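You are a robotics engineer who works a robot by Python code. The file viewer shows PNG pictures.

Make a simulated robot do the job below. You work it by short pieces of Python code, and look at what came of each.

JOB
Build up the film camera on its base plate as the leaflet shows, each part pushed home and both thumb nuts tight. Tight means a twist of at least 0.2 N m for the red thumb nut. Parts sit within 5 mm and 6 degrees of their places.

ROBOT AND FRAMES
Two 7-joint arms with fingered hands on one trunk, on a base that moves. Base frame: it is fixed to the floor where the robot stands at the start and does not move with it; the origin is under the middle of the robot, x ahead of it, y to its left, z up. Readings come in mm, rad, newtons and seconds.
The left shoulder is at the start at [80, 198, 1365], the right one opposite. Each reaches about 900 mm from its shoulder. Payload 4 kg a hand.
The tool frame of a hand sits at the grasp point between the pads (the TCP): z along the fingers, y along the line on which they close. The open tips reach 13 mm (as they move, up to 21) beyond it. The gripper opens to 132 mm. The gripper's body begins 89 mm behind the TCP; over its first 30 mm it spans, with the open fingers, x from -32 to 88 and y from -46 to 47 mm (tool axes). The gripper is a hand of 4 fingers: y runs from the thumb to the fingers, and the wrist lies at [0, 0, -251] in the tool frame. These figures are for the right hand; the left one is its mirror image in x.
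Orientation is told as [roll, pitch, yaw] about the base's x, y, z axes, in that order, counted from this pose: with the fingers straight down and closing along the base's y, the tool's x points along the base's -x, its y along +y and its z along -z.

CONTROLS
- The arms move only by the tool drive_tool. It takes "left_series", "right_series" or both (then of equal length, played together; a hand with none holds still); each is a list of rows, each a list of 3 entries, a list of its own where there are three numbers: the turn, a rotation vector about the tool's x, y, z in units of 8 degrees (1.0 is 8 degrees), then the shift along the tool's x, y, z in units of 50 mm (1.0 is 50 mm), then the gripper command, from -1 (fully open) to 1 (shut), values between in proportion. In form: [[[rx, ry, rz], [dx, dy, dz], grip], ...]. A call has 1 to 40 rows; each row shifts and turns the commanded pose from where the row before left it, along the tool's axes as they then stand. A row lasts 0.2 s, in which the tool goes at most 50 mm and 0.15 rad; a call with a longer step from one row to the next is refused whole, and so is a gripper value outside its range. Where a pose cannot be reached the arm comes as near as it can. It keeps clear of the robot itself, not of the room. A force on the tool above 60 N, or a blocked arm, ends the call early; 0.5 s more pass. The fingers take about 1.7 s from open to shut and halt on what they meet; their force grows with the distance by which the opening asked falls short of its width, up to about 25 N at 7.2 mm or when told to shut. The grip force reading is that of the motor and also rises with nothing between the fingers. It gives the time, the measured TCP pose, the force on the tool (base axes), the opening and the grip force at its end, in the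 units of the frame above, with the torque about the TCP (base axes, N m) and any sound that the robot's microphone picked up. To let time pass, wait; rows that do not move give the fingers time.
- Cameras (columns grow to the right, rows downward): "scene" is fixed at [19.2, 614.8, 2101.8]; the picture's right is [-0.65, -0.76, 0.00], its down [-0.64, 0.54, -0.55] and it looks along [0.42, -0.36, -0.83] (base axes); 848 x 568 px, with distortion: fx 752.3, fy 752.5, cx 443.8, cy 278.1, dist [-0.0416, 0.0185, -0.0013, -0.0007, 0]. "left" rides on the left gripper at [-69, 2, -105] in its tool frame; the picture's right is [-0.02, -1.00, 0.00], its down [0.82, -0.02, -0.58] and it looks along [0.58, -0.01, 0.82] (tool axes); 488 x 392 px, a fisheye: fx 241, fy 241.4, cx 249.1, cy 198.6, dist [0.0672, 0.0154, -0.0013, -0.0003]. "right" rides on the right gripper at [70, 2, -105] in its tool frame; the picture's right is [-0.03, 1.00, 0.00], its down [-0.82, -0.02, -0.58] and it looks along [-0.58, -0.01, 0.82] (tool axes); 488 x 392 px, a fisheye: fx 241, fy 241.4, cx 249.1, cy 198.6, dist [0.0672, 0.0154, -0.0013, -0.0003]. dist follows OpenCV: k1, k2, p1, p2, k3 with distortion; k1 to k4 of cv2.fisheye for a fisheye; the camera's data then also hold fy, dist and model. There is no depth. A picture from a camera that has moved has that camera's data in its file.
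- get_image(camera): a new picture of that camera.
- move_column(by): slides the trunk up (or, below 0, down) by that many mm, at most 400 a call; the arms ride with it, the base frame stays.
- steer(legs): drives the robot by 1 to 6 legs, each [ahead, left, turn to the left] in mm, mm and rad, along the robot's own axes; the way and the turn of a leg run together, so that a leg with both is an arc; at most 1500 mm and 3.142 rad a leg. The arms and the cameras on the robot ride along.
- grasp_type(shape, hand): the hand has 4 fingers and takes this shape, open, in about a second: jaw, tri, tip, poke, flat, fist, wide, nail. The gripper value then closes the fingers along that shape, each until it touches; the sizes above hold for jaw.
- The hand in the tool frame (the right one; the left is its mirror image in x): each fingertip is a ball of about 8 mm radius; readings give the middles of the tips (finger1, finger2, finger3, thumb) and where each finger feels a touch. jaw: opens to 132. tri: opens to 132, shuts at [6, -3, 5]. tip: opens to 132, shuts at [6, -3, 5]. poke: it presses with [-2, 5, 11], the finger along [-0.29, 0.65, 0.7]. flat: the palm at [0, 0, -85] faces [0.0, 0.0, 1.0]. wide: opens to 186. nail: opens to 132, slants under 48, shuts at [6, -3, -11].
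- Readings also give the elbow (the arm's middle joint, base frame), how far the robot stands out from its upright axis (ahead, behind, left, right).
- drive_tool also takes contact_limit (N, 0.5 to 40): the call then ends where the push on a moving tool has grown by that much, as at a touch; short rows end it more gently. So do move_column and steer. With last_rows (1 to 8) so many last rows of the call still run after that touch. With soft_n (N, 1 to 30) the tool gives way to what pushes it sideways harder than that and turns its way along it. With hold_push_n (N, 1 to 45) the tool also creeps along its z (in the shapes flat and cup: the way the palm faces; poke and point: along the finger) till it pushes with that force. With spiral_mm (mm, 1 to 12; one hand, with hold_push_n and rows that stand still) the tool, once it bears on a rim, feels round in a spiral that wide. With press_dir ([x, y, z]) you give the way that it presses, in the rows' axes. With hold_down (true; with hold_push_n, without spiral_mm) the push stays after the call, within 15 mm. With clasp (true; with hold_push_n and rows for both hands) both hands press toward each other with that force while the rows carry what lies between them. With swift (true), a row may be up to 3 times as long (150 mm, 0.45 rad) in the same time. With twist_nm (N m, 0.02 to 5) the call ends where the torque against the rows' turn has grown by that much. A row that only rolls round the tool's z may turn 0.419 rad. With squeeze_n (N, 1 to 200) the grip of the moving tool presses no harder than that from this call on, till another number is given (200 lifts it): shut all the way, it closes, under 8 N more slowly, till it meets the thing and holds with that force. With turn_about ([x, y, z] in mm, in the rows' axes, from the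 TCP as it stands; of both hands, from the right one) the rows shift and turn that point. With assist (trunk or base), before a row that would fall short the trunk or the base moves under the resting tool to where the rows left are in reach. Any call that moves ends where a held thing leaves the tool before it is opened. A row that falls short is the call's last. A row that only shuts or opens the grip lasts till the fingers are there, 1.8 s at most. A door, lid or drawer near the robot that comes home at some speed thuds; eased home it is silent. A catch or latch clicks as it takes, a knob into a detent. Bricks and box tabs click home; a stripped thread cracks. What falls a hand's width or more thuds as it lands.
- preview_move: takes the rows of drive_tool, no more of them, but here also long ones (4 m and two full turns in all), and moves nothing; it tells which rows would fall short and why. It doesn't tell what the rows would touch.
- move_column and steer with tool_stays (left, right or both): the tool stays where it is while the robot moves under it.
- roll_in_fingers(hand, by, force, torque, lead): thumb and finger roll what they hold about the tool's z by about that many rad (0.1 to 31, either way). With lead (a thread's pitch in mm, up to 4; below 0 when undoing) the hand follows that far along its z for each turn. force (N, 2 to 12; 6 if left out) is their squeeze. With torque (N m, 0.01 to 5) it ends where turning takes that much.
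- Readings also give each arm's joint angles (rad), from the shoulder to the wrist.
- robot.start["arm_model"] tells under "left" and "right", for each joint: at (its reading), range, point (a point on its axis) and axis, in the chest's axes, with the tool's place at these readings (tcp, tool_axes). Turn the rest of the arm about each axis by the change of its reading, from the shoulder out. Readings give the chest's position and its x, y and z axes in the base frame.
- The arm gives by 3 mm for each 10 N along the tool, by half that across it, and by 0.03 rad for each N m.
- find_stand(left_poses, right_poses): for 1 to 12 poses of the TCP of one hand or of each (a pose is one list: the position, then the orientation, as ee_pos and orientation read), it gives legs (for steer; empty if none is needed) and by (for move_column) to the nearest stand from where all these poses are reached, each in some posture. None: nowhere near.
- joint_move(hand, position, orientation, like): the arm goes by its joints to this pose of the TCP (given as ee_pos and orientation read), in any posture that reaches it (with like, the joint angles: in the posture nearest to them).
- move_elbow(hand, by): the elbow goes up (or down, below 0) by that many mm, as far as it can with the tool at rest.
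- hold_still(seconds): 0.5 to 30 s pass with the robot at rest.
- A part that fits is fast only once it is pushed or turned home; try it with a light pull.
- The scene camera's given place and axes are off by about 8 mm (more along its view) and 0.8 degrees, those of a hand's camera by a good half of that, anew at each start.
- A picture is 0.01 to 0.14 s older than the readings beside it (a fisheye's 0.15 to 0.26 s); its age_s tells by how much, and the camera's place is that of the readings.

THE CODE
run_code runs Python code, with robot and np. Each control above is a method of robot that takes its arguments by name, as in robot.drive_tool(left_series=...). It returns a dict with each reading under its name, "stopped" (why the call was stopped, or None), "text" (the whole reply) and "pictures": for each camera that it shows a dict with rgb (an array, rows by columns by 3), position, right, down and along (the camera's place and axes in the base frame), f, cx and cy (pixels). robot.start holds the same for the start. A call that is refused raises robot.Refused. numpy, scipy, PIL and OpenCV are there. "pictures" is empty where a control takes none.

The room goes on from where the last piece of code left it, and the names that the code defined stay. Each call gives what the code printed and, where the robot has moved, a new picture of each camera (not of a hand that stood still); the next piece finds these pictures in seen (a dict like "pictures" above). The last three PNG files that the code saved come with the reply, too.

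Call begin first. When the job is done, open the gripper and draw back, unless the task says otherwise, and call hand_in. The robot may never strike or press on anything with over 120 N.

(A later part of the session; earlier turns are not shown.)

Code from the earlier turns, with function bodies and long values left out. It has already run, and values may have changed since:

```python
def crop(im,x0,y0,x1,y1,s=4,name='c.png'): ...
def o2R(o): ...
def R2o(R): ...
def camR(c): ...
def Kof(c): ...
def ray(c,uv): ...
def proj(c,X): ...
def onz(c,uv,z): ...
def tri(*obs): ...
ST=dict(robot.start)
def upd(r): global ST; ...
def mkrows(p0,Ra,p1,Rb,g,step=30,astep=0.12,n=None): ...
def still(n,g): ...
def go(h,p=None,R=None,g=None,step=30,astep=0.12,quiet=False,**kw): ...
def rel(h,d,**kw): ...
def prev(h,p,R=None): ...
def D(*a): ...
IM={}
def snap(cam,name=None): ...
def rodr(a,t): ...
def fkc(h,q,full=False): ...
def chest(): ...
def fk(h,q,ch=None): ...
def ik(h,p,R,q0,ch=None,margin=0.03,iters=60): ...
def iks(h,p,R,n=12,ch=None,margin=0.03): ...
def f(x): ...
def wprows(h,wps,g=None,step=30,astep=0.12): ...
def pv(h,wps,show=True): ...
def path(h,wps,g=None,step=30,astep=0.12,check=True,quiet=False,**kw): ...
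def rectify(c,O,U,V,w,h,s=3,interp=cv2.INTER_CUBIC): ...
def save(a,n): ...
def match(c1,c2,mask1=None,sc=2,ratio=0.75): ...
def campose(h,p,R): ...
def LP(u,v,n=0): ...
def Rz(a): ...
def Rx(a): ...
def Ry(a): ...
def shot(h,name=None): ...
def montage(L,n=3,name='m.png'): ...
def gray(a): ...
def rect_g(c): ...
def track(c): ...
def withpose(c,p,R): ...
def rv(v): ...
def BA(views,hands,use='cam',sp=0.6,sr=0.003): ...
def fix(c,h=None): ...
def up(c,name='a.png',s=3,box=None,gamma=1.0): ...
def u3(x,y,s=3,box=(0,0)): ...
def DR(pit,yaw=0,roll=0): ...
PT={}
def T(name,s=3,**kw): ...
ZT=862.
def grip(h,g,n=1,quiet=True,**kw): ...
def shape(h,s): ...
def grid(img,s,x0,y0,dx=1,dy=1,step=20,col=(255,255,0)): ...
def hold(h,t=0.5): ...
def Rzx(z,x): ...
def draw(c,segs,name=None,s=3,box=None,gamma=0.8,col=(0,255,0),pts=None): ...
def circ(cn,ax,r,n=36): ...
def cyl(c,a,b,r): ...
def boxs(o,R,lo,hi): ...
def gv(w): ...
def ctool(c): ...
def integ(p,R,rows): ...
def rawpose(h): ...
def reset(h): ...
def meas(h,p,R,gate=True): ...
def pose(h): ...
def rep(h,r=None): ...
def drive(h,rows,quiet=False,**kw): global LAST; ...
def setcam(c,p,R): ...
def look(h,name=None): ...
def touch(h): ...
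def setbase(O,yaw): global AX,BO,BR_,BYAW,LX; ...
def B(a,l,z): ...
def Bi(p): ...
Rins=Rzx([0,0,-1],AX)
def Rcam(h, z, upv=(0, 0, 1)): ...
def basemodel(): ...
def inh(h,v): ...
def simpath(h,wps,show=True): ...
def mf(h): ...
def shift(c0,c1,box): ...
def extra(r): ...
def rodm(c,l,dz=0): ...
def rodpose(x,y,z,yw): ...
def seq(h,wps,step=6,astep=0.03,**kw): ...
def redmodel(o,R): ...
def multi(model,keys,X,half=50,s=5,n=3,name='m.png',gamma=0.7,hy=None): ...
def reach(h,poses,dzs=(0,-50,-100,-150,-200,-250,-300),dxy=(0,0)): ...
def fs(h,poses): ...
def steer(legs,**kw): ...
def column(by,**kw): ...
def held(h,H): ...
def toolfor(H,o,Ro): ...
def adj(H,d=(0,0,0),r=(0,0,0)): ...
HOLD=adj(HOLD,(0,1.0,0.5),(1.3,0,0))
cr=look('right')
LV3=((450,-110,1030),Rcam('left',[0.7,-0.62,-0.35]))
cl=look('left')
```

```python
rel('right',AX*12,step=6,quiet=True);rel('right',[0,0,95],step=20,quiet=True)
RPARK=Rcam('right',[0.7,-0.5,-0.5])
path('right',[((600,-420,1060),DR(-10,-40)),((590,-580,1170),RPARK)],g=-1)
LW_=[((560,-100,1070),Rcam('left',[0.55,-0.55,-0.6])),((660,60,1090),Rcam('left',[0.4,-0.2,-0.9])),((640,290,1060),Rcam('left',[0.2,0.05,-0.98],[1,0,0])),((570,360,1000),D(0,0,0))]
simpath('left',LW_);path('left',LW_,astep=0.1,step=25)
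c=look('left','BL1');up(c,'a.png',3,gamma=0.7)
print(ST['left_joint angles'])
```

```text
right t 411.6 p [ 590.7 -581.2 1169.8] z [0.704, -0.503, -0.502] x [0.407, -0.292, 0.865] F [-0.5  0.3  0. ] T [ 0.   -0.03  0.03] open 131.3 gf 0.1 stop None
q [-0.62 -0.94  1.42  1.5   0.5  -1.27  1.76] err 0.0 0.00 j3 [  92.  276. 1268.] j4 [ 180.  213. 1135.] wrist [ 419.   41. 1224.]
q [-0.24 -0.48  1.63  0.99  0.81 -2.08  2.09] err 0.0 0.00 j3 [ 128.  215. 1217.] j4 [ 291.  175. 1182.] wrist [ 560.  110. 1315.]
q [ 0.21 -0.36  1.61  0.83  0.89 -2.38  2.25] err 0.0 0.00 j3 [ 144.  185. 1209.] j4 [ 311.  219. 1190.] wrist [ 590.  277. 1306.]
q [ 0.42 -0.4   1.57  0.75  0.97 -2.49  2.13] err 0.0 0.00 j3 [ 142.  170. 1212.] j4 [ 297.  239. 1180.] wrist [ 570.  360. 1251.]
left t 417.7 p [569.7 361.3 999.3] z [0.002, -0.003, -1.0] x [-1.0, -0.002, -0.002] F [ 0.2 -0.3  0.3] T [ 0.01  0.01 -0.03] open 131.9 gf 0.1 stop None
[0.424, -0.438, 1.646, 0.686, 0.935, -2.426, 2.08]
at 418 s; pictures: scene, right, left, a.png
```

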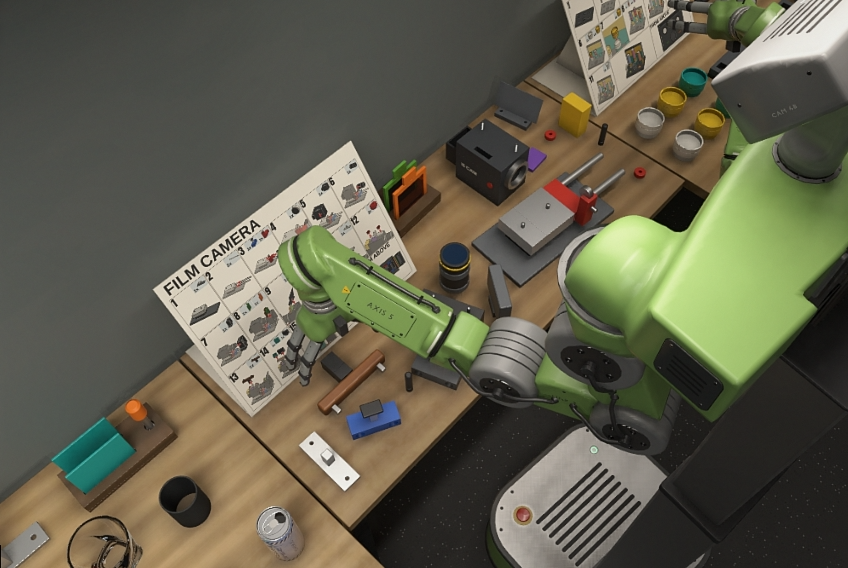

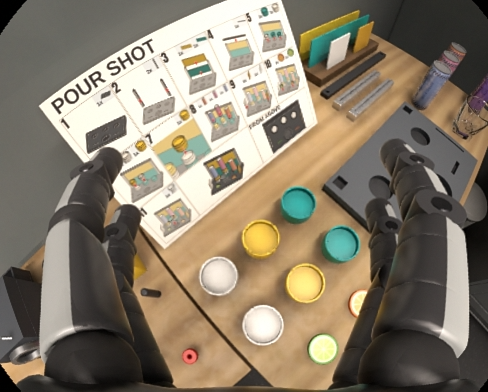

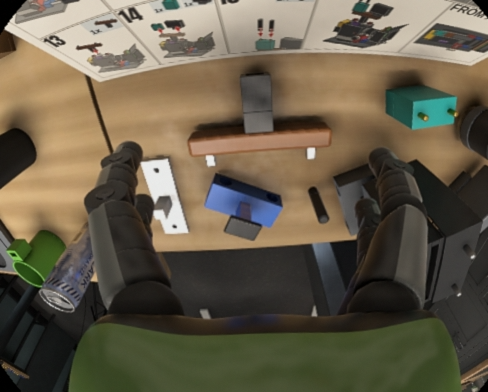

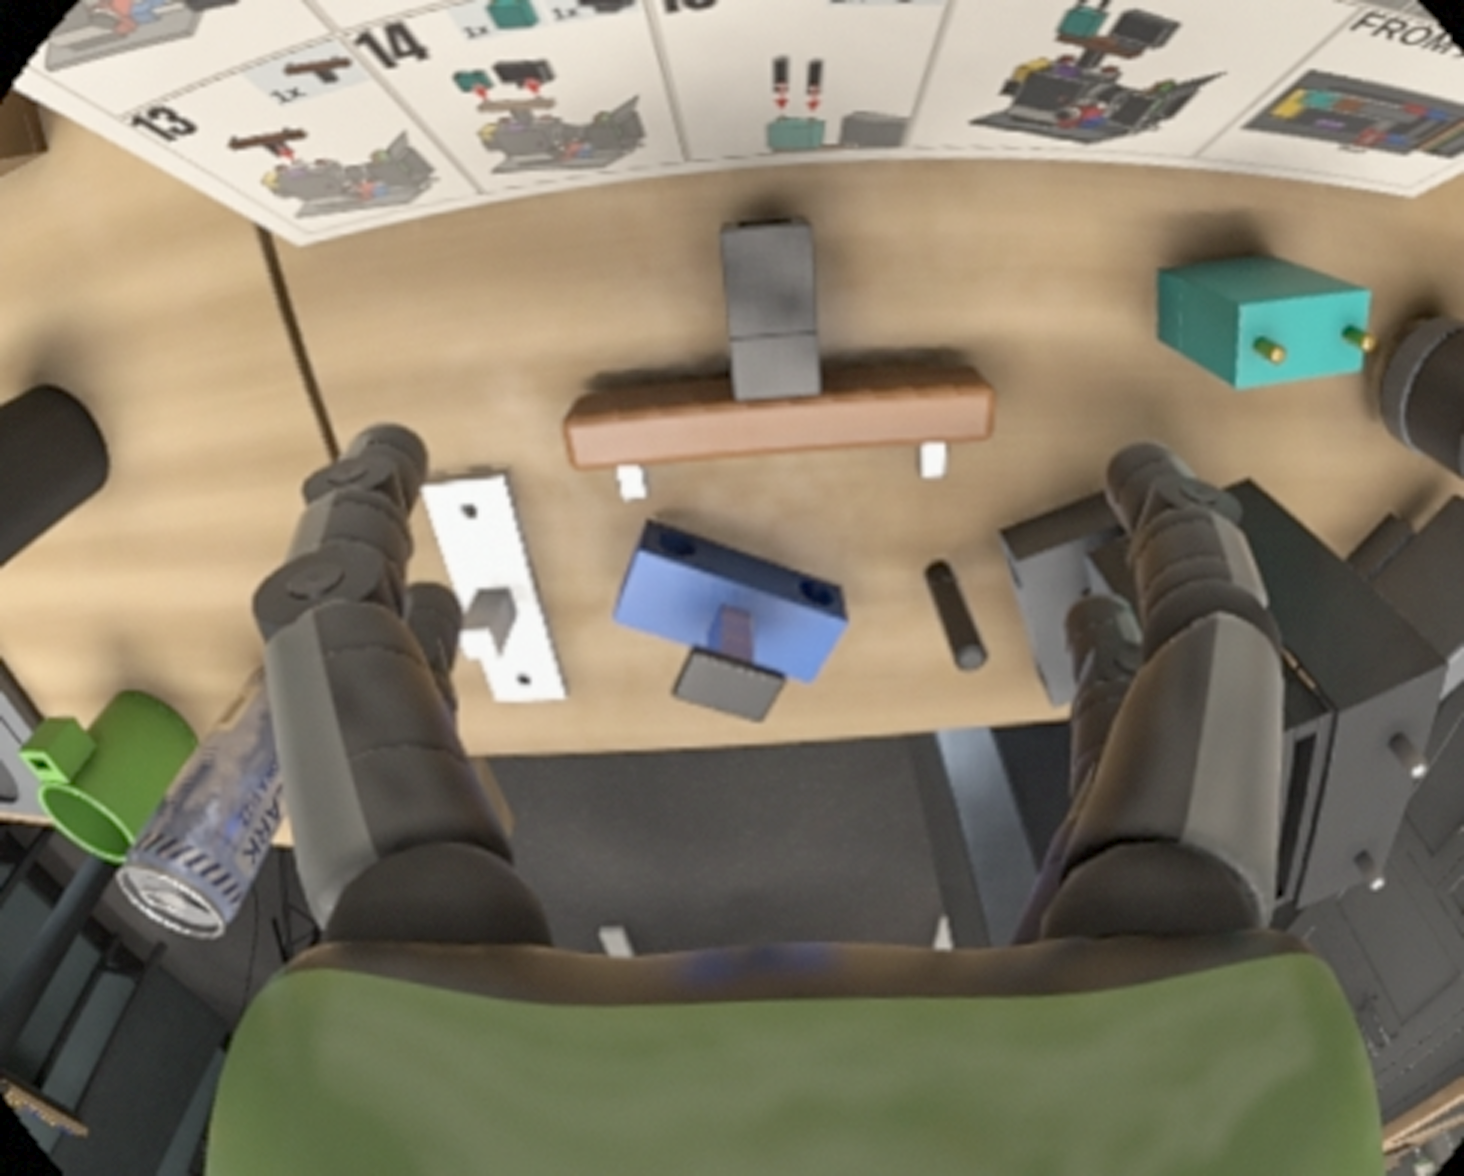

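```python
T('b1',BL1=(640,549),SL0=(830,587),SL1=(545,579));T('b2',BL1=(848,621),SL0=(1003,663),SL1=(710,639));T('b3',BL1=(812,682),SL0=(971,731),SL1=(684,711));T('b4',BL1=(614,619),SL0=(799,659),SL1=(520,645))
T('p1',BL1=(694,650),SL0=(900,650),SL1=(568,630));T('p2',BL1=(785,680),SL0=(974,680),SL1=(641,656));T('p3',BL1=(762,720),SL0=(954,729),SL1=(626,705));T('p4',BL1=(672,691),SL0=(877,698),SL1=(552,678))
def rectfit(names):
    Q=np.array([PT[n] for n in names]);c=Q.mean(0);u=(Q[0]-Q[1]+Q[3]-Q[2])/2;v=(Q[0]-Q[3]+Q[1]-Q[2])/2
    print('centre',c,'len01',np.linalg.norm(u[:2]),'dir',np.degrees(np.arctan2(u[1],u[0])),'len03',np.linalg.norm(v[:2]),'dir',np.degrees(np.arctan2(v[1],v[0])));return c,u,v
cb,ub,vb=rectfit(['b1','b2','b3','b4']);rectfit(['p1','p2','p3','p4'])
T('w1',BL1=(423,485),SL0=(631,543),SL1=(389,538));T('w2',BL1=(503,476),SL0=(711,538),SL1=(451,533));T('w3',BL1=(566,698),SL0=(732,774),SL1=(483,744));T('w4',BL1=(494,701),SL0=(658,778),SL1=(423,745));rectfit(['w1','w2','w3','w4'])
T('wh1',BL1=(469,511),SL0=(673,569),SL1=(421,559));T('wh2',BL1=(524,679),SL0=(692,751),SL1=(447,722))
T('h1',BL1=(724,229),SL0=(908,331),SL1=(600,341));T('h2',BL1=(807,224),SL0=(972,328),SL1=(658,335));T('h3',BL1=(821,394),SL0=(978,452),SL1=(668,450));T('h4',BL1=(734,400),SL0=(918,456),SL1=(610,456));rectfit(['h1','h2','h3','h4'])
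T('tp1',BL1=(1276,354),SL0=(1290,391),SL1=(983,370),SL2=(549,452));T('tp2',BL1=(1366,343),SL0=(1348,380),SL1=(1060,355),SL2=(624,416))
T('ant1',BL1=(972,656),SL1=(796,647),SL0=(1117,663));print(onz(IM['BL1'],u3(938,572),ZT))
T('mp1',BL1=(1418,768),SL1=(1131,590),SL2=(580,683));T('mp2',BL1=(1377,882),SL2=(699,834))
def bluemodel(o,R):
    S=boxs(o,R,(0,-43.5,-12),(34,43.5,12.5))+boxs(o,R,(10,-7,12.5),(24,7,40))+boxs(o,R,(5,-17,40),(29,17,45))
    for l in(-30,30): S+= [circ(o+R@[0,l,0],R[:,0],8),circ(o+R@[34,l,0],R[:,0],8)]
    return S
BLUR=Rz(np.degrees(np.arctan2(ub[1],ub[0]))-90);BLUo=np.r_[cb[:2],874]-BLUR[:,0]*17
multi(bluemodel(BLUo,BLUR),['BL1','SL0','SL1'],cb,half=50,s=6)
```

```text
b1 [503.5 403.1 885.2] e 1.1
b2 [473.2 322.  887.4] e 1.5
b3 [437.7 333.9 884.9] e 0.9
b4 [471.  416.  886.4] e 1.0
p1 [487.5 380.7 926.1] e 1.1
p2 [476.  349.3 926.9] e 1.1
p3 [454.3 356.1 925.7] e 1.4
p4 [466.4 388.9 924.5] e 1.3
centre [471.33 368.73 885.99] len01 87.58618034283366 dir 68.68023966376859 len03 36.21042832925722 dir -19.999617702702214
centre [471.08 368.74 925.78] len01 34.26225639426338 dir 69.8358331396219 len03 22.661400600842367 dir -19.3103602990722
w1 [521.  493.3 868.3] e 0.4
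w2 [524.  457.4 868.5] e 1.5
w3 [408.9 446.4 868.6] e 1.2
w4 [406.3 482.5 869.7] e 1.2
centre [465.07 469.91 868.78] len01 36.08812037492669 dir 94.44845326051401 len03 115.405830420275 dir 5.434452097655232
wh1 [510.1 474.1 870.5] e 0.9
wh2 [421.1 465.6 869.7] e 0.6
h1 [616.6 373.6 887.3] e 0.7
h2 [619.  347.1 890.1] e 2.3
h3 [565.4 341.1 888.9] e 0.4
h4 [562.6 368.6 889.6] e 1.2
centre [590.92 357.61 888.98] len01 27.152662545581222 dir 95.57264476458472 len03 54.08767997109639 dir 5.785606078486476
tp1 [602.7 205.  923.5] e 0.8
tp2 [611.9 169.8 923.7] e 1.0
ant1 [480.  281.2 918.2] e 0.5
[480.25 282.46 862.  ]
mp1 [ 524.8  183.2 1019.9] e 0.9
mp2 [ 467.8  155.1 1020.2] e 1.1
at 418 s; pictures: m.png
```

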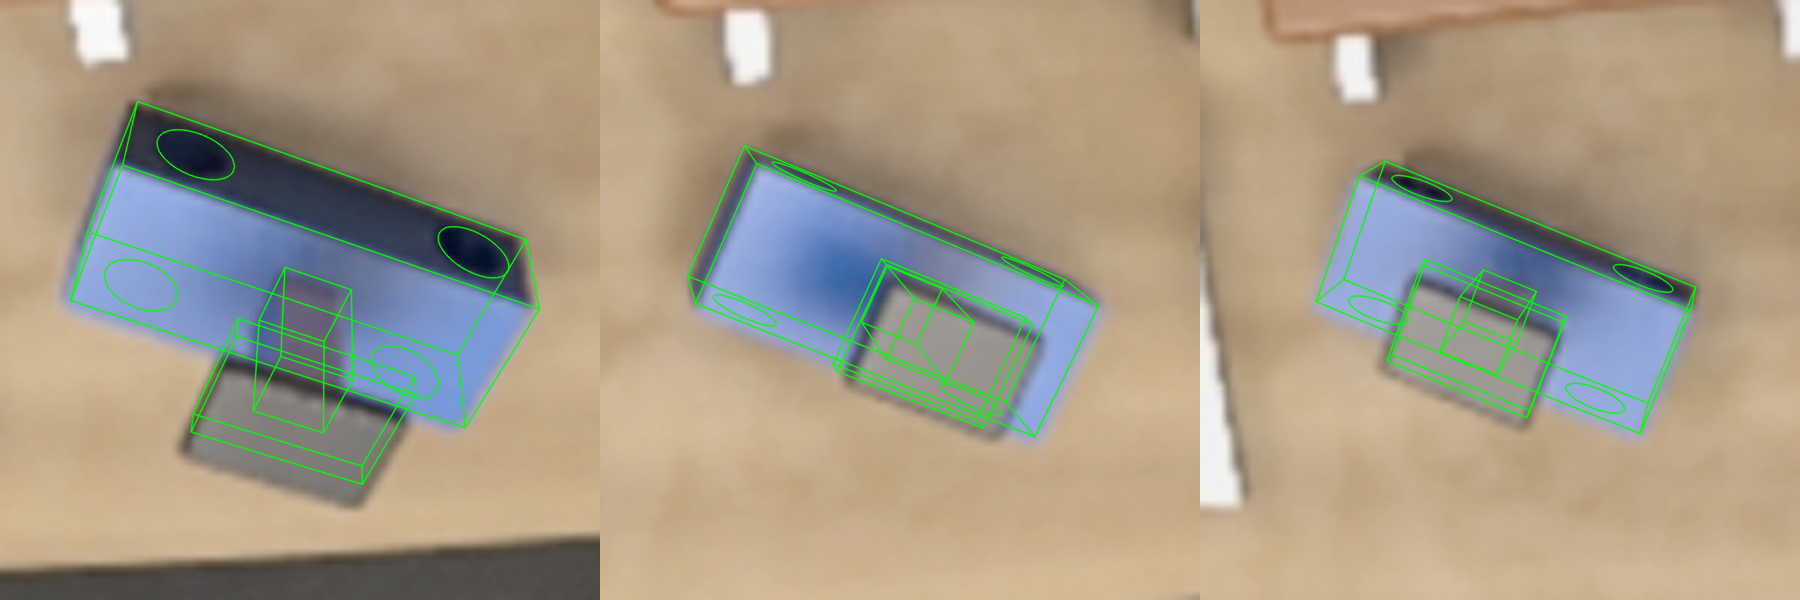

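```python
T('mFF',SL1=(1129,501),SL2=(582,588),BL1=(1447,656));T('mRF',SL1=(943,596),SL2=(438,707));T('mRN',SL1=(1047,854),SL2=(618,926),SL0=(1383,855));print(onz(IM['SL2'],u3(771,846),PT['mFF'][2]))
def bluemodel(o,R):
    S=boxs(o,R,(0,-43.5,-12),(35,43.5,12))+boxs(o,R,(5.5,-17,47),(29.5,17,52))
    for l in(-30,30): S+= [circ(o+R@[0,l,0],R[:,0],8),circ(o+R@[35,l,0],R[:,0],8)]
    return S
BLUR=Rz(-20.7);BLUo=np.array([471.2,368.9,874])-BLUR[:,0]*17.5
Rg=Rzx([0,0,-1],BLUR[:,1]);tg=BLUo+BLUR@[17.5,0,13.7]
W=[((520,375,985),D(0,0,-50)),(tg+[0,0,75],Rg),(tg+[0,0,30],Rg,15)]
simpath('left',W+[(tg,Rg)]);pv('left',W+[(tg,Rg)])
```

```text
mFF [ 552.3  179.7 1006.5] e 0.8
mRF [ 518.9  241.2 1003.1] e 0.2
mRN [ 425.5  193.8 1005.8] e 0.5
[ 453.24  132.46 1006.45]
q [ 0.51 -0.57  1.51  1.01  1.03 -2.56  1.22] err 0.0 0.00 j3 [ 125.  153. 1224.] j4 [ 262.  230. 1155.] wrist [ 520.  375. 1236.]
q [ 0.57 -0.63  1.25  1.4   1.17 -2.72  0.23] err 0.0 0.00 j3 [ 120.  143. 1230.] j4 [ 227.  212. 1114.] wrist [ 471.  369. 1214.]
q [ 0.57 -0.54  1.    1.49  1.04 -2.56  0.1 ] err 0.0 0.00 j3 [ 131.  151. 1221.] j4 [ 222.  209. 1087.] wrist [ 471.  369. 1169.]
q [ 0.57 -0.48  0.87  1.52  0.94 -2.44  0.01] err 0.0 0.00 j3 [ 138.  155. 1217.] j4 [ 218.  207. 1074.] wrist [ 471.  369. 1139.]
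preview 19 ['every row is in reach']
at 418 s; pictures: scene
```

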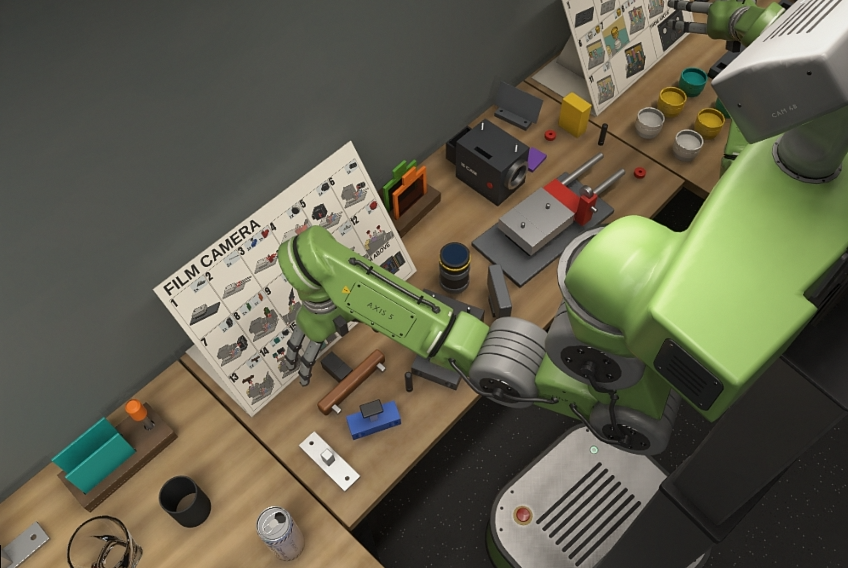

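```python
steer([[-80,0,0]],tool_stays='left')
simpath('left',W+[(tg,Rg)])
path('left',W,g=gv(52),astep=0.1,step=20)
cl=look('left');draw(cl,bluemodel(BLUo,BLUR),'a.png',3)
```

```text
base [44.6, -0.4, 0.004] chest [46.5, -0.9, 1367.0] stop None
left t 420.6 p [571.7 359.8 998. ] z [0.001, -0.004, -1.0] x [-1.0, -0.004, -0.001] F [-0.5  1.1 -0.1] T [-0.01  0.03  0.01] open 131.9 gf 0.2 stop None
right t 420.6 p [ 513.8 -581.6 1171. ] z [0.703, -0.502, -0.503] x [0.408, -0.294, 0.864] F [ 0.5  0.  -0.5] T [ 0.02 -0.03  0.  ] open 131.3 gf 0.1 stop None
q [ 0.42 -0.21  1.37  0.75  0.96 -2.46  1.23] err 0.0 0.00 j3 [  93.  182. 1203.] j4 [ 247.  252. 1169.] wrist [ 520.  375. 1236.]
q [ 0.46 -0.36  1.22  1.11  1.07 -2.6   0.24] err 0.0 0.00 j3 [  72.  170. 1210.] j4 [ 207.  238. 1127.] wrist [ 471.  369. 1214.]
q [ 0.46 -0.31  1.02  1.19  0.94 -2.44  0.12] err 0.0 0.00 j3 [  79.  174. 1207.] j4 [ 202.  235. 1104.] wrist [ 471.  369. 1169.]
q [ 0.46 -0.28  0.91  1.2   0.86 -2.33  0.04] err 0.0 0.00 j3 [  84.  176. 1206.] j4 [ 199.  234. 1092.] wrist [ 471.  369. 1139.]
left t 425.7 p [469.8 369.  918.8] z [-0.001, 0.0, -1.0] x [0.352, 0.936, -0.0] F [-1.2  0.2  0. ] T [ 0.02 -0.03 -0.01] open 51.8 gf 0.1 stop None
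at 426 s; pictures: scene, right, left, a.png
```

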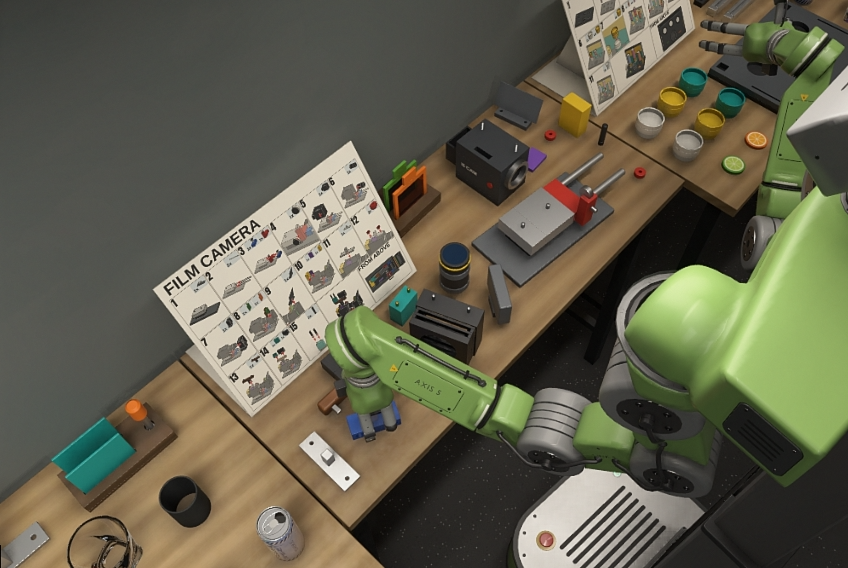

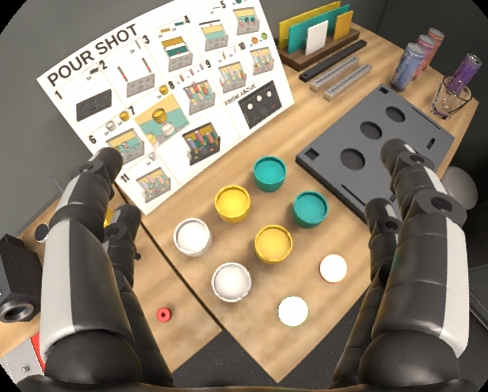

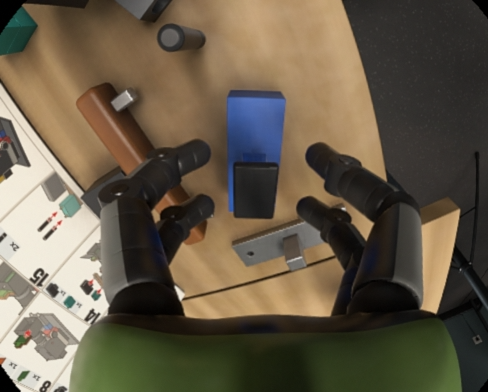

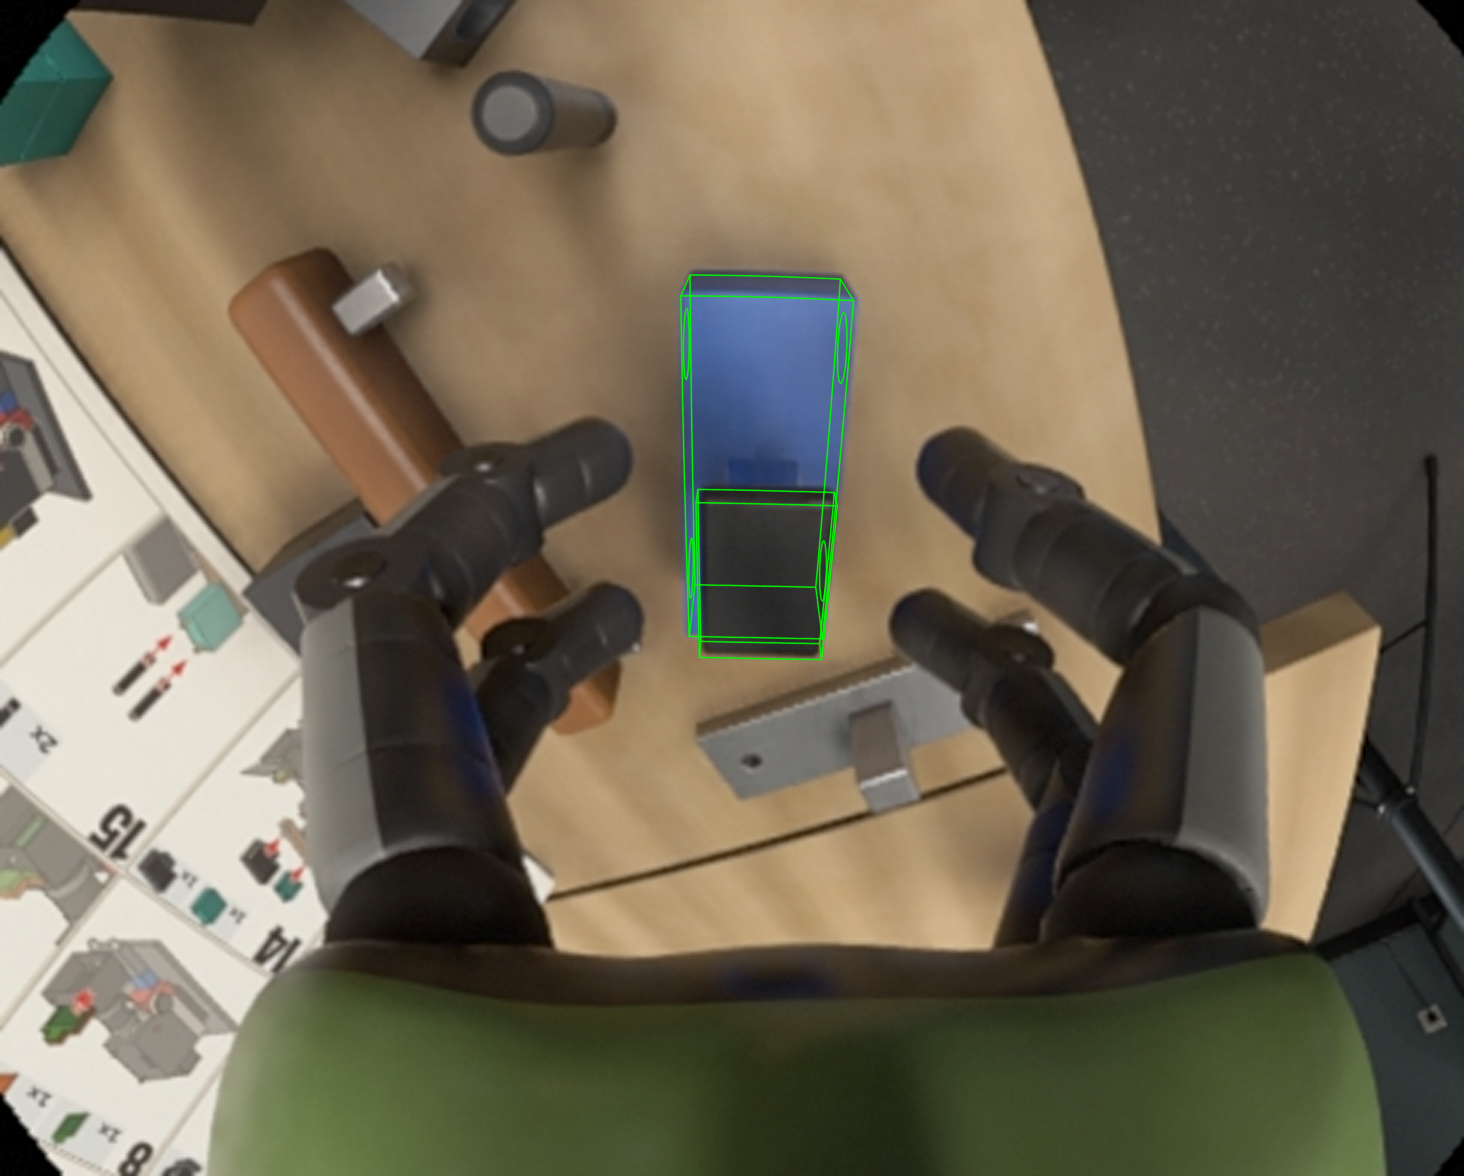

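```python
BLUo=BLUo-BLUR[:,1]*0.5-BLUR[:,0]*0.2;tg=BLUo+BLUR@[17.5,0,13.7]
go('left',tg,Rg,step=6,contact_limit=3)
grip('left',1,n=2,quiet=False);print(touch('left'))
cl=look('left');pG,RG=pose('left');HOLD=(RG.T@(BLUo-pG),RG.T@BLUR);print(HOLD)
rel('left',[0,0,30],step=6);mf('left')
path('left',[((490,380,960),None)],step=15)
column(55)
path('left',[((560,360,1065),D(0,0,-130))],step=20,astep=0.08)
c2=look('left');montage([draw(cl,bluemodel(BLUo,BLUR),None,3,(120,60,380,300)),draw(c2,bluemodel(*held('left',HOLD)),None,3,(120,60,380,300))],2)
```

```text
left t 428.2 p [470.7 368.5 887.8] z [-0.0, 0.001, -1.0] x [0.353, 0.936, 0.001] F [ 0.   0.5 -0.1] T [ 0.03 -0.02  0.04] open 51.8 gf 0.1 stop None
left t 429.7 p [470.6 368.6 887.1] z [-0.0, 0.001, -1.0] x [0.353, 0.936, 0.001] F [ 0.3  0.1 -0.4] T [-0.05  0.    0.04] open 32.3 gf 24.4 stop None
{'left_touch': [[-19.1, 17.9, 5.2], [18.5, 17.9, 5.1], [17.7, -17.9, 4.0], [-18.3, -18.0, 4.4]]}
(array([ -0.12, -17.3 ,  13.23]), array([[-0.,  1.,  0.],
       [ 1.,  0., -0.],
       [-0.,  0., -1.]]))
left t 431.7 p [470.4 368.8 917. ] z [0.0, 0.001, -1.0] x [0.352, 0.936, 0.001] F [-0.4 -0.3 -0.5] T [-0.01  0.    0.  ] open 32.3 gf 25.3 stop None
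meanF [-0.38 -0.23 -1.32] T [-0.01  0.03 -0.02] B [-555.9  -94.7  917. ]
left t 433.3 p [490.  379.9 960.1] z [0.001, 0.001, -1.0] x [0.352, 0.936, 0.002] F [-0.8  0.8 -0.7] T [ 0.02 -0.03 -0.01] open 32.3 gf 25.0 stop None
chest [44.6, -0.1, 1419.1] stop None
left t 434.6 p [ 490.1  380.1 1014. ] z [-0.0, 0.002, -1.0] x [0.352, 0.936, 0.002] F [ 0.8  0.1 -1.3] T [ 0.02 -0.01  0.01] open 32.3 gf 25.3 stop None
right t 434.6 p [ 512.3 -581.9 1224.5] z [0.704, -0.504, -0.501] x [0.407, -0.292, 0.865] F [ 0.6 -0.8 -1.7] T [ 0.03  0.05 -0.02] open 131.3 gf 0.0 stop None
left t 436.2 p [ 559.4  359.9 1065.8] z [0.001, -0.001, -1.0] x [0.645, 0.764, -0.0] F [-0.5 -1.1 -1.1] T [ 0.    0.   -0.03] open 32.3 gf 25.7 stop None
at 437 s; pictures: scene, right, left, m.png
```

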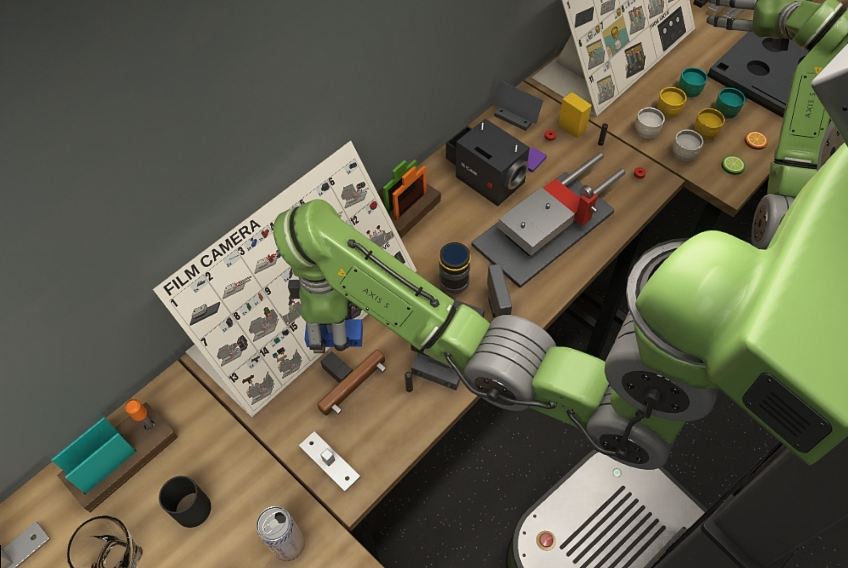

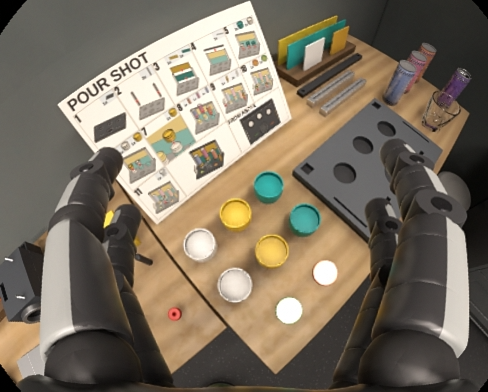

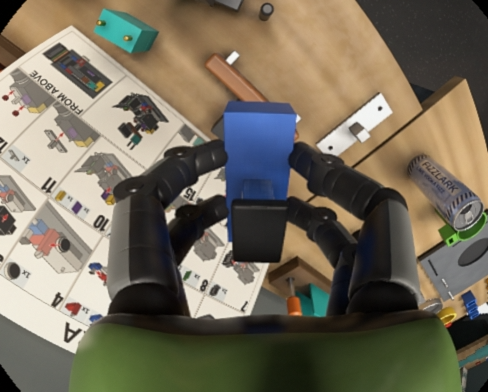

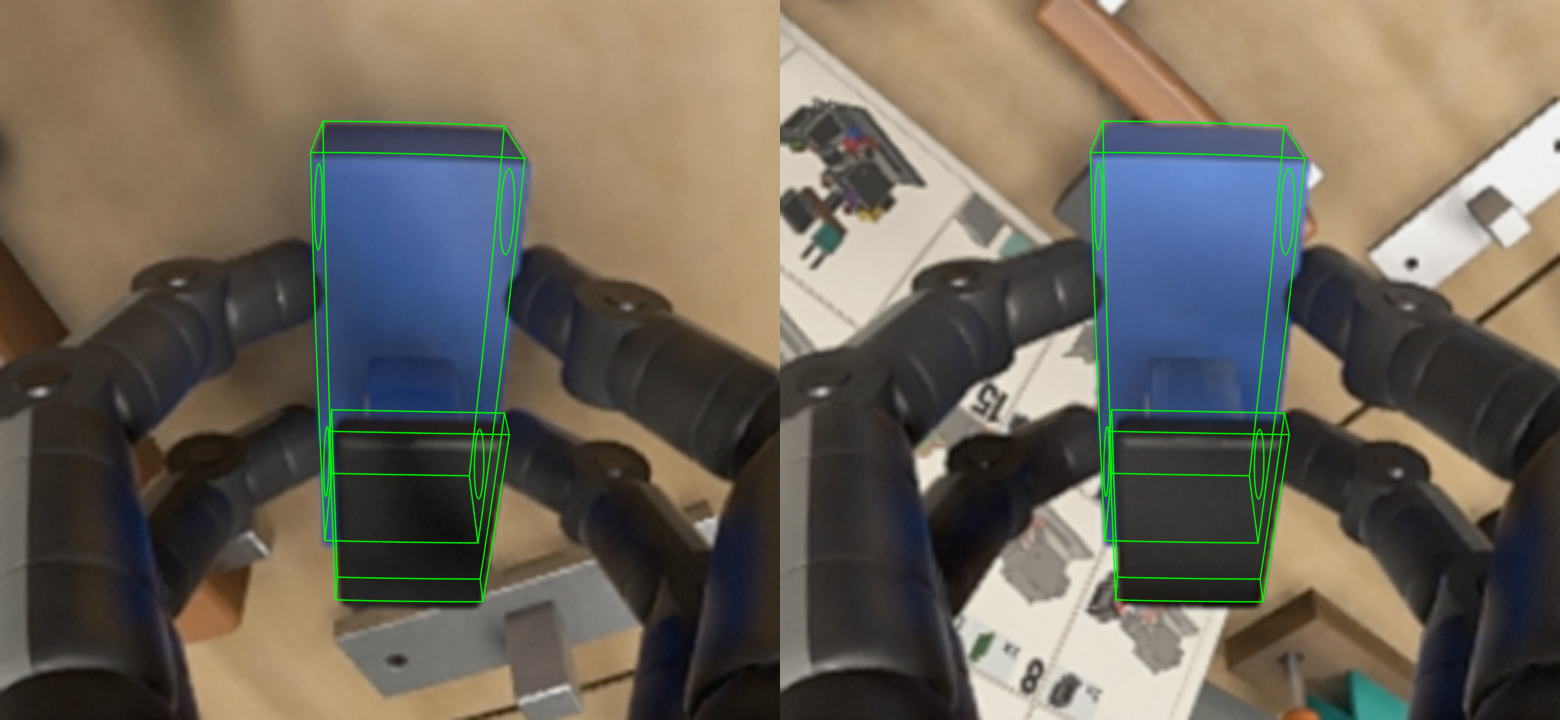

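```python
HOLD=adj(HOLD,(0.3,0.6,0))
steer([[0,-280,0]])
pI,RI=toolfor(HOLD,B(195,-0.5,913.8),BR_)
W=[((590,-150,1065),D(0,0,-160)),(pI+[0,0,100],RI),(pI,RI),(pI-AX*120,RI)]
simpath('left',W);pv('left',W);reach('left',[(pI,RI)],(0,-50,-100))
```

```text
base [39.1, -286.0, -0.007] chest [45.1, -282.1, 1421.1] stop None
left t 439.4 p [ 559.7   74.7 1066. ] z [0.002, -0.001, -1.0] x [0.652, 0.758, 0.001] F [ 0.3  0.3 -1.2] T [ 0.02  0.01 -0.02] open 32.3 gf 24.6 stop None
right t 439.4 p [ 508.2 -866.1 1224.9] z [0.701, -0.505, -0.504] x [0.406, -0.297, 0.864] F [ 0.6 -0.8  0. ] T [0.02 0.   0.02] open 131.3 gf 0.0 stop None
q [-0.13  0.03  1.19  0.76  1.07 -2.6  -0.02] err 0.0 0.00 j3 [ 130.  -86. 1254.] j4 [ 298. -109. 1229.] wrist [ 590. -150. 1316.]
q [-0.6   0.47  0.72  0.62  0.82 -2.27 -0.13] err 0.0 0.00 j3 [ 187. -128. 1272.] j4 [ 327. -224. 1242.] wrist [ 578. -397. 1278.]
q [-0.6   0.54  0.42  0.62  0.62 -1.93 -0.32] err 0.0 0.00 j3 [ 196. -134. 1277.] j4 [ 326. -224. 1211.] wrist [ 578. -397. 1178.]
q [-0.4   0.2   0.64  0.87  0.72 -2.11 -0.42] err 0.0 0.00 j3 [ 156.  -98. 1257.] j4 [ 293. -157. 1172.] wrist [ 576. -277. 1178.]
preview 18 ['every row is in reach']
1421 [2]
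1371 [2]
1321 [2]
at 439 s; pictures: scene, right, left
```

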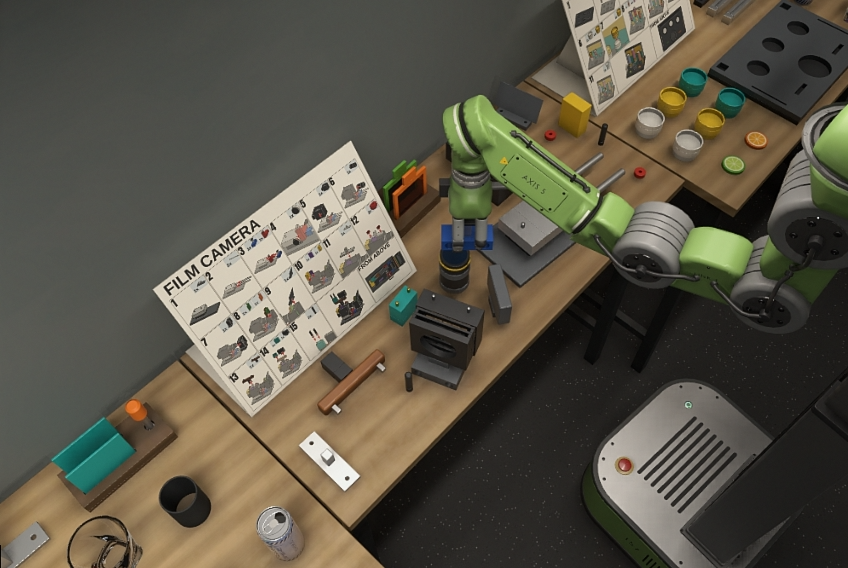

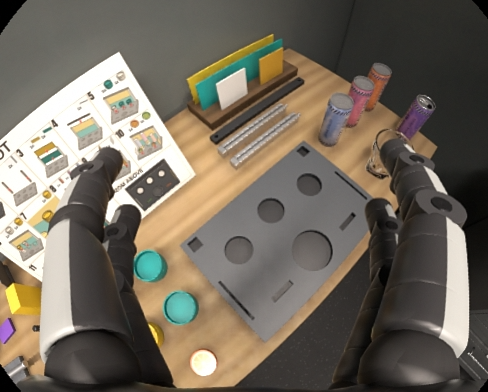

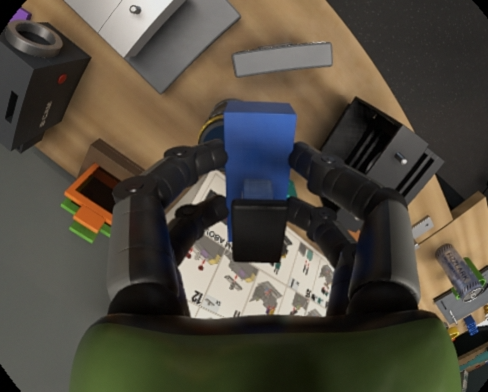

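```python
path('left',W[:2],astep=0.09,step=25)
go('left',pI,RI,step=12,contact_limit=4)
RV=[((560,-700,1120),Rcam('right',[0.8,0.1,-0.55])),((480,-540,1020),Rcam('right',[0.7,0.6,-0.35])),((470,-490,975),Rcam('right',[0.7,0.66,-0.25]))]
simpath('right',RV);path('right',RV,astep=0.1,step=25)
cl=look('left');cr=look('right','V4')
def M1(c): return rodm(c,30)+rodm(c,-30)+bluemodel(*held('left',HOLD))
draw(cl,M1(cl)+redmodel(B(0,0,914.3),BR_),'a.png',3);multi(M1,[cr],B(190,0,915),half=75,s=8,n=1)
```

```text
left t 444.7 p [ 578.9 -396.5 1028.9] z [0.002, 0.001, -1.0] x [1.0, 0.021, 0.002] F [-0.2 -0.6 -0.8] T [ 0.01 -0.03 -0.04] open 32.6 gf 25.1 stop None
left t 449.2 p [ 578.9 -397.1  927.6] z [0.001, 0.002, -1.0] x [1.0, 0.021, 0.001] F [ 1.3 -0.4 -1.7] T [-0.02  0.   -0.01] open 32.6 gf 24.9 stop None
q [ 0.72  0.26  0.02  2.29  2.83  2.36 -2.9 ] err 59.0 0.14 j3 [ 155. -510. 1256.] j4 [ 216. -563. 1105.] wrist [ 362. -692. 1343.]
q [ 0.42 -0.05  0.02  2.36  2.83  2.48 -2.97] err 68.7 0.64 j3 [ 115. -478. 1251.] j4 [ 144. -490. 1082.] wrist [ 367. -592. 1266.]
q [ 0.34 -0.1   0.02  2.36  2.83  2.49 -2.97] err 83.2 0.76 j3 [ 107. -475. 1251.] j4 [ 128. -483. 1081.] wrist [ 368. -570. 1252.]
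preview 13 ['right hand would fall short: row 1, 2, 3, 4, 5, 6, 7, 8, 9, 10, 11, 12, 13 (row 1: joint 5 at its end (1 is at the shoulder); short by 6.0 mm and 0.017 rad; another posture of the arm reaches the last pose; with assist the robot looks for a place from which the rows are in reach)']
Traceback (most recent call last):
  File "code78", line 5, in <module>
    simpath('right',RV);path('right',RV,astep=0.1,step=25)
                        ~~~~^^^^^^^^^^^^^^^^^^^^^^^^^^^^^^
  File "code7", line 18, in path
    if check and not pv(h,wps,False): raise RuntimeError('preview fails')
                                      ^^^^^^^^^^^^^^^^^^^^^^^^^^^^^^^^^^^
RuntimeError: preview fails
at 449 s; pictures: scene, left
```

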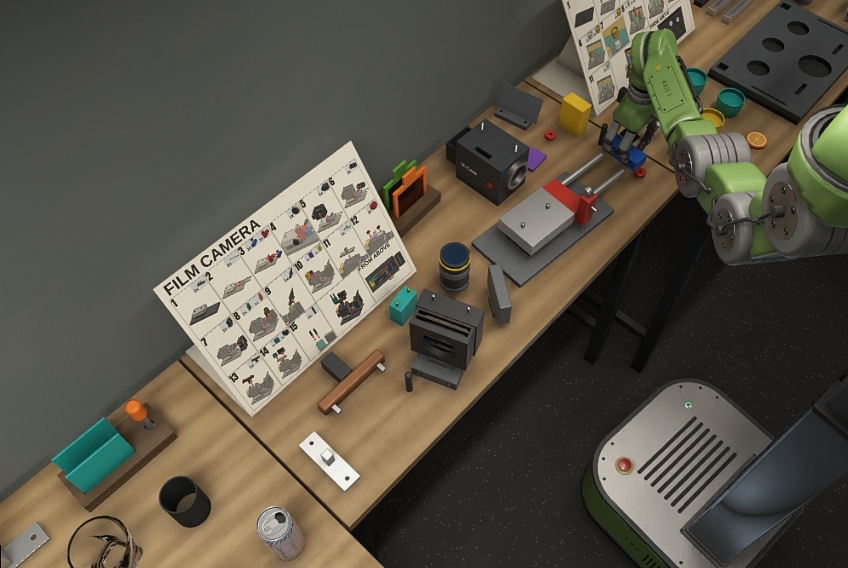

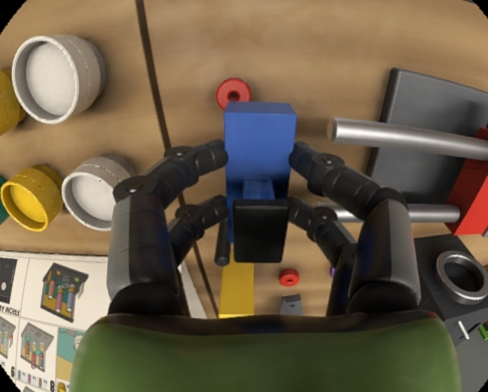

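```python
cl=look('left')
def M1(c): return rodm(c,30)+rodm(c,-30)+bluemodel(*held('left',HOLD))
draw(cl,M1(cl)+redmodel(B(0,0,914.3),BR_),'a.png',5,(200,60,488,280))
```

```text
at 450 s; pictures: scene, a.png
```

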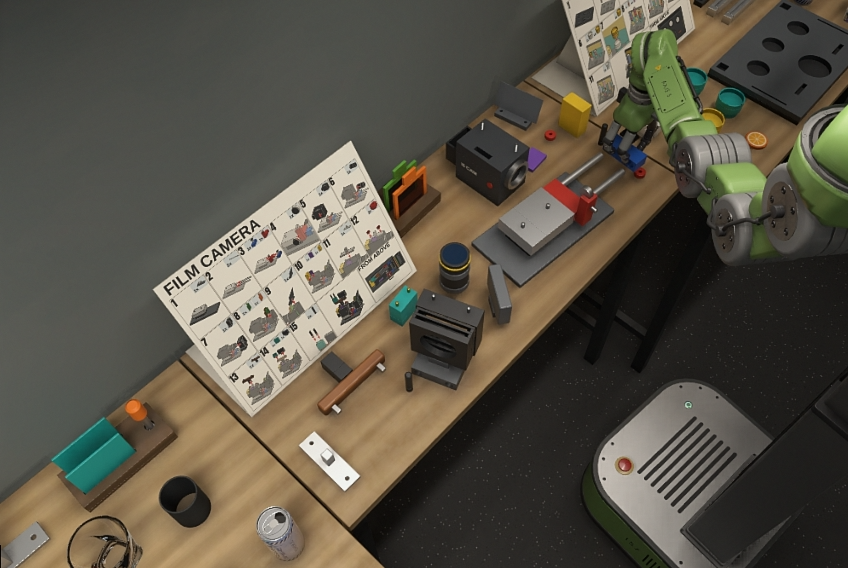

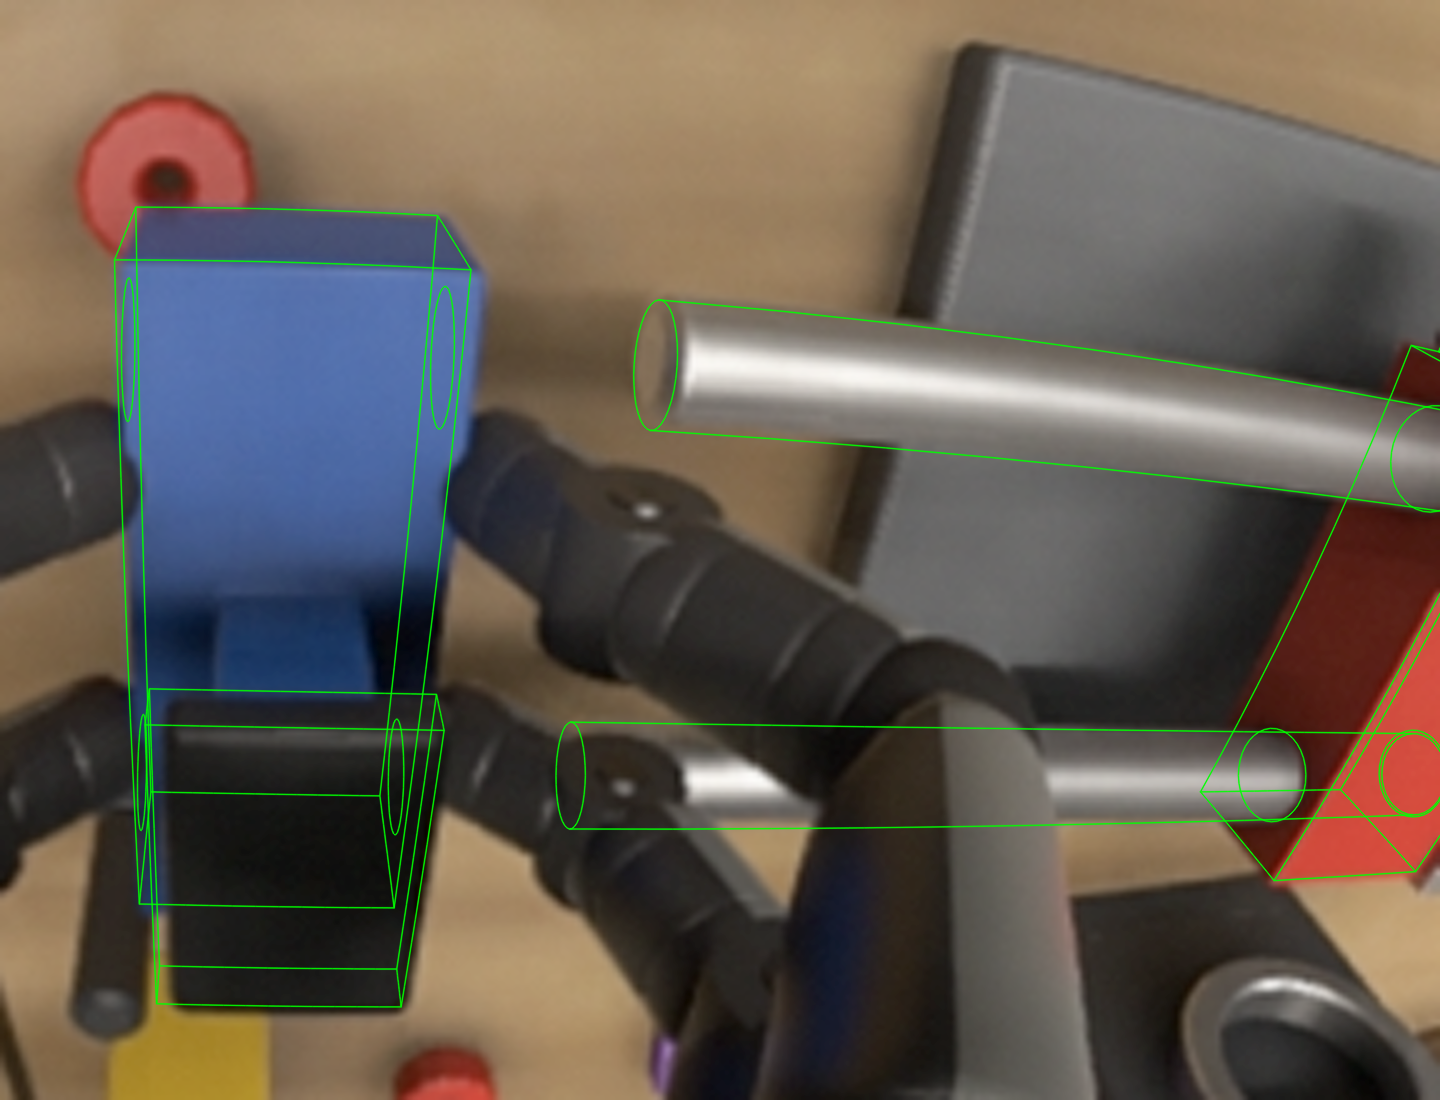

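```python
pI,RI=toolfor(HOLD,B(150,-0.5,914.0),BR_);go('left',pI,RI,step=2,contact_limit=7);mf('left');print(Bi(held('left',HOLD)[0]),touch('left'))
cl=look('left');draw(cl,M1(cl),'a.png',5,(200,60,488,280))
```

```text
left t 453.7 p [ 579.3 -370.4  927. ] z [0.0, -0.006, -1.0] x [1.0, 0.03, 0.0] F [ 0.6 -2.1 -1.3] T [-0.01 -0.02  0.09] open 32.0 gf 24.8 stop stopped in row 18 (left hand): the force on the tool changed by as much as was asked; the commanded pose now lies on the row's line, as far along as the tool got
meanF [-0.29 -3.08 -1.25] T [-0.05  0.02  0.16] B [185.1   0.6 927. ]
[168.22   0.89 913.67] {'left_touch': [[-17.6, 18.1, 4.9], [18.9, 18.7, 4.9], [17.3, -17.6, 4.5], [-18.7, -18.8, 5.5]]}
at 455 s; pictures: scene, left, a.png
```

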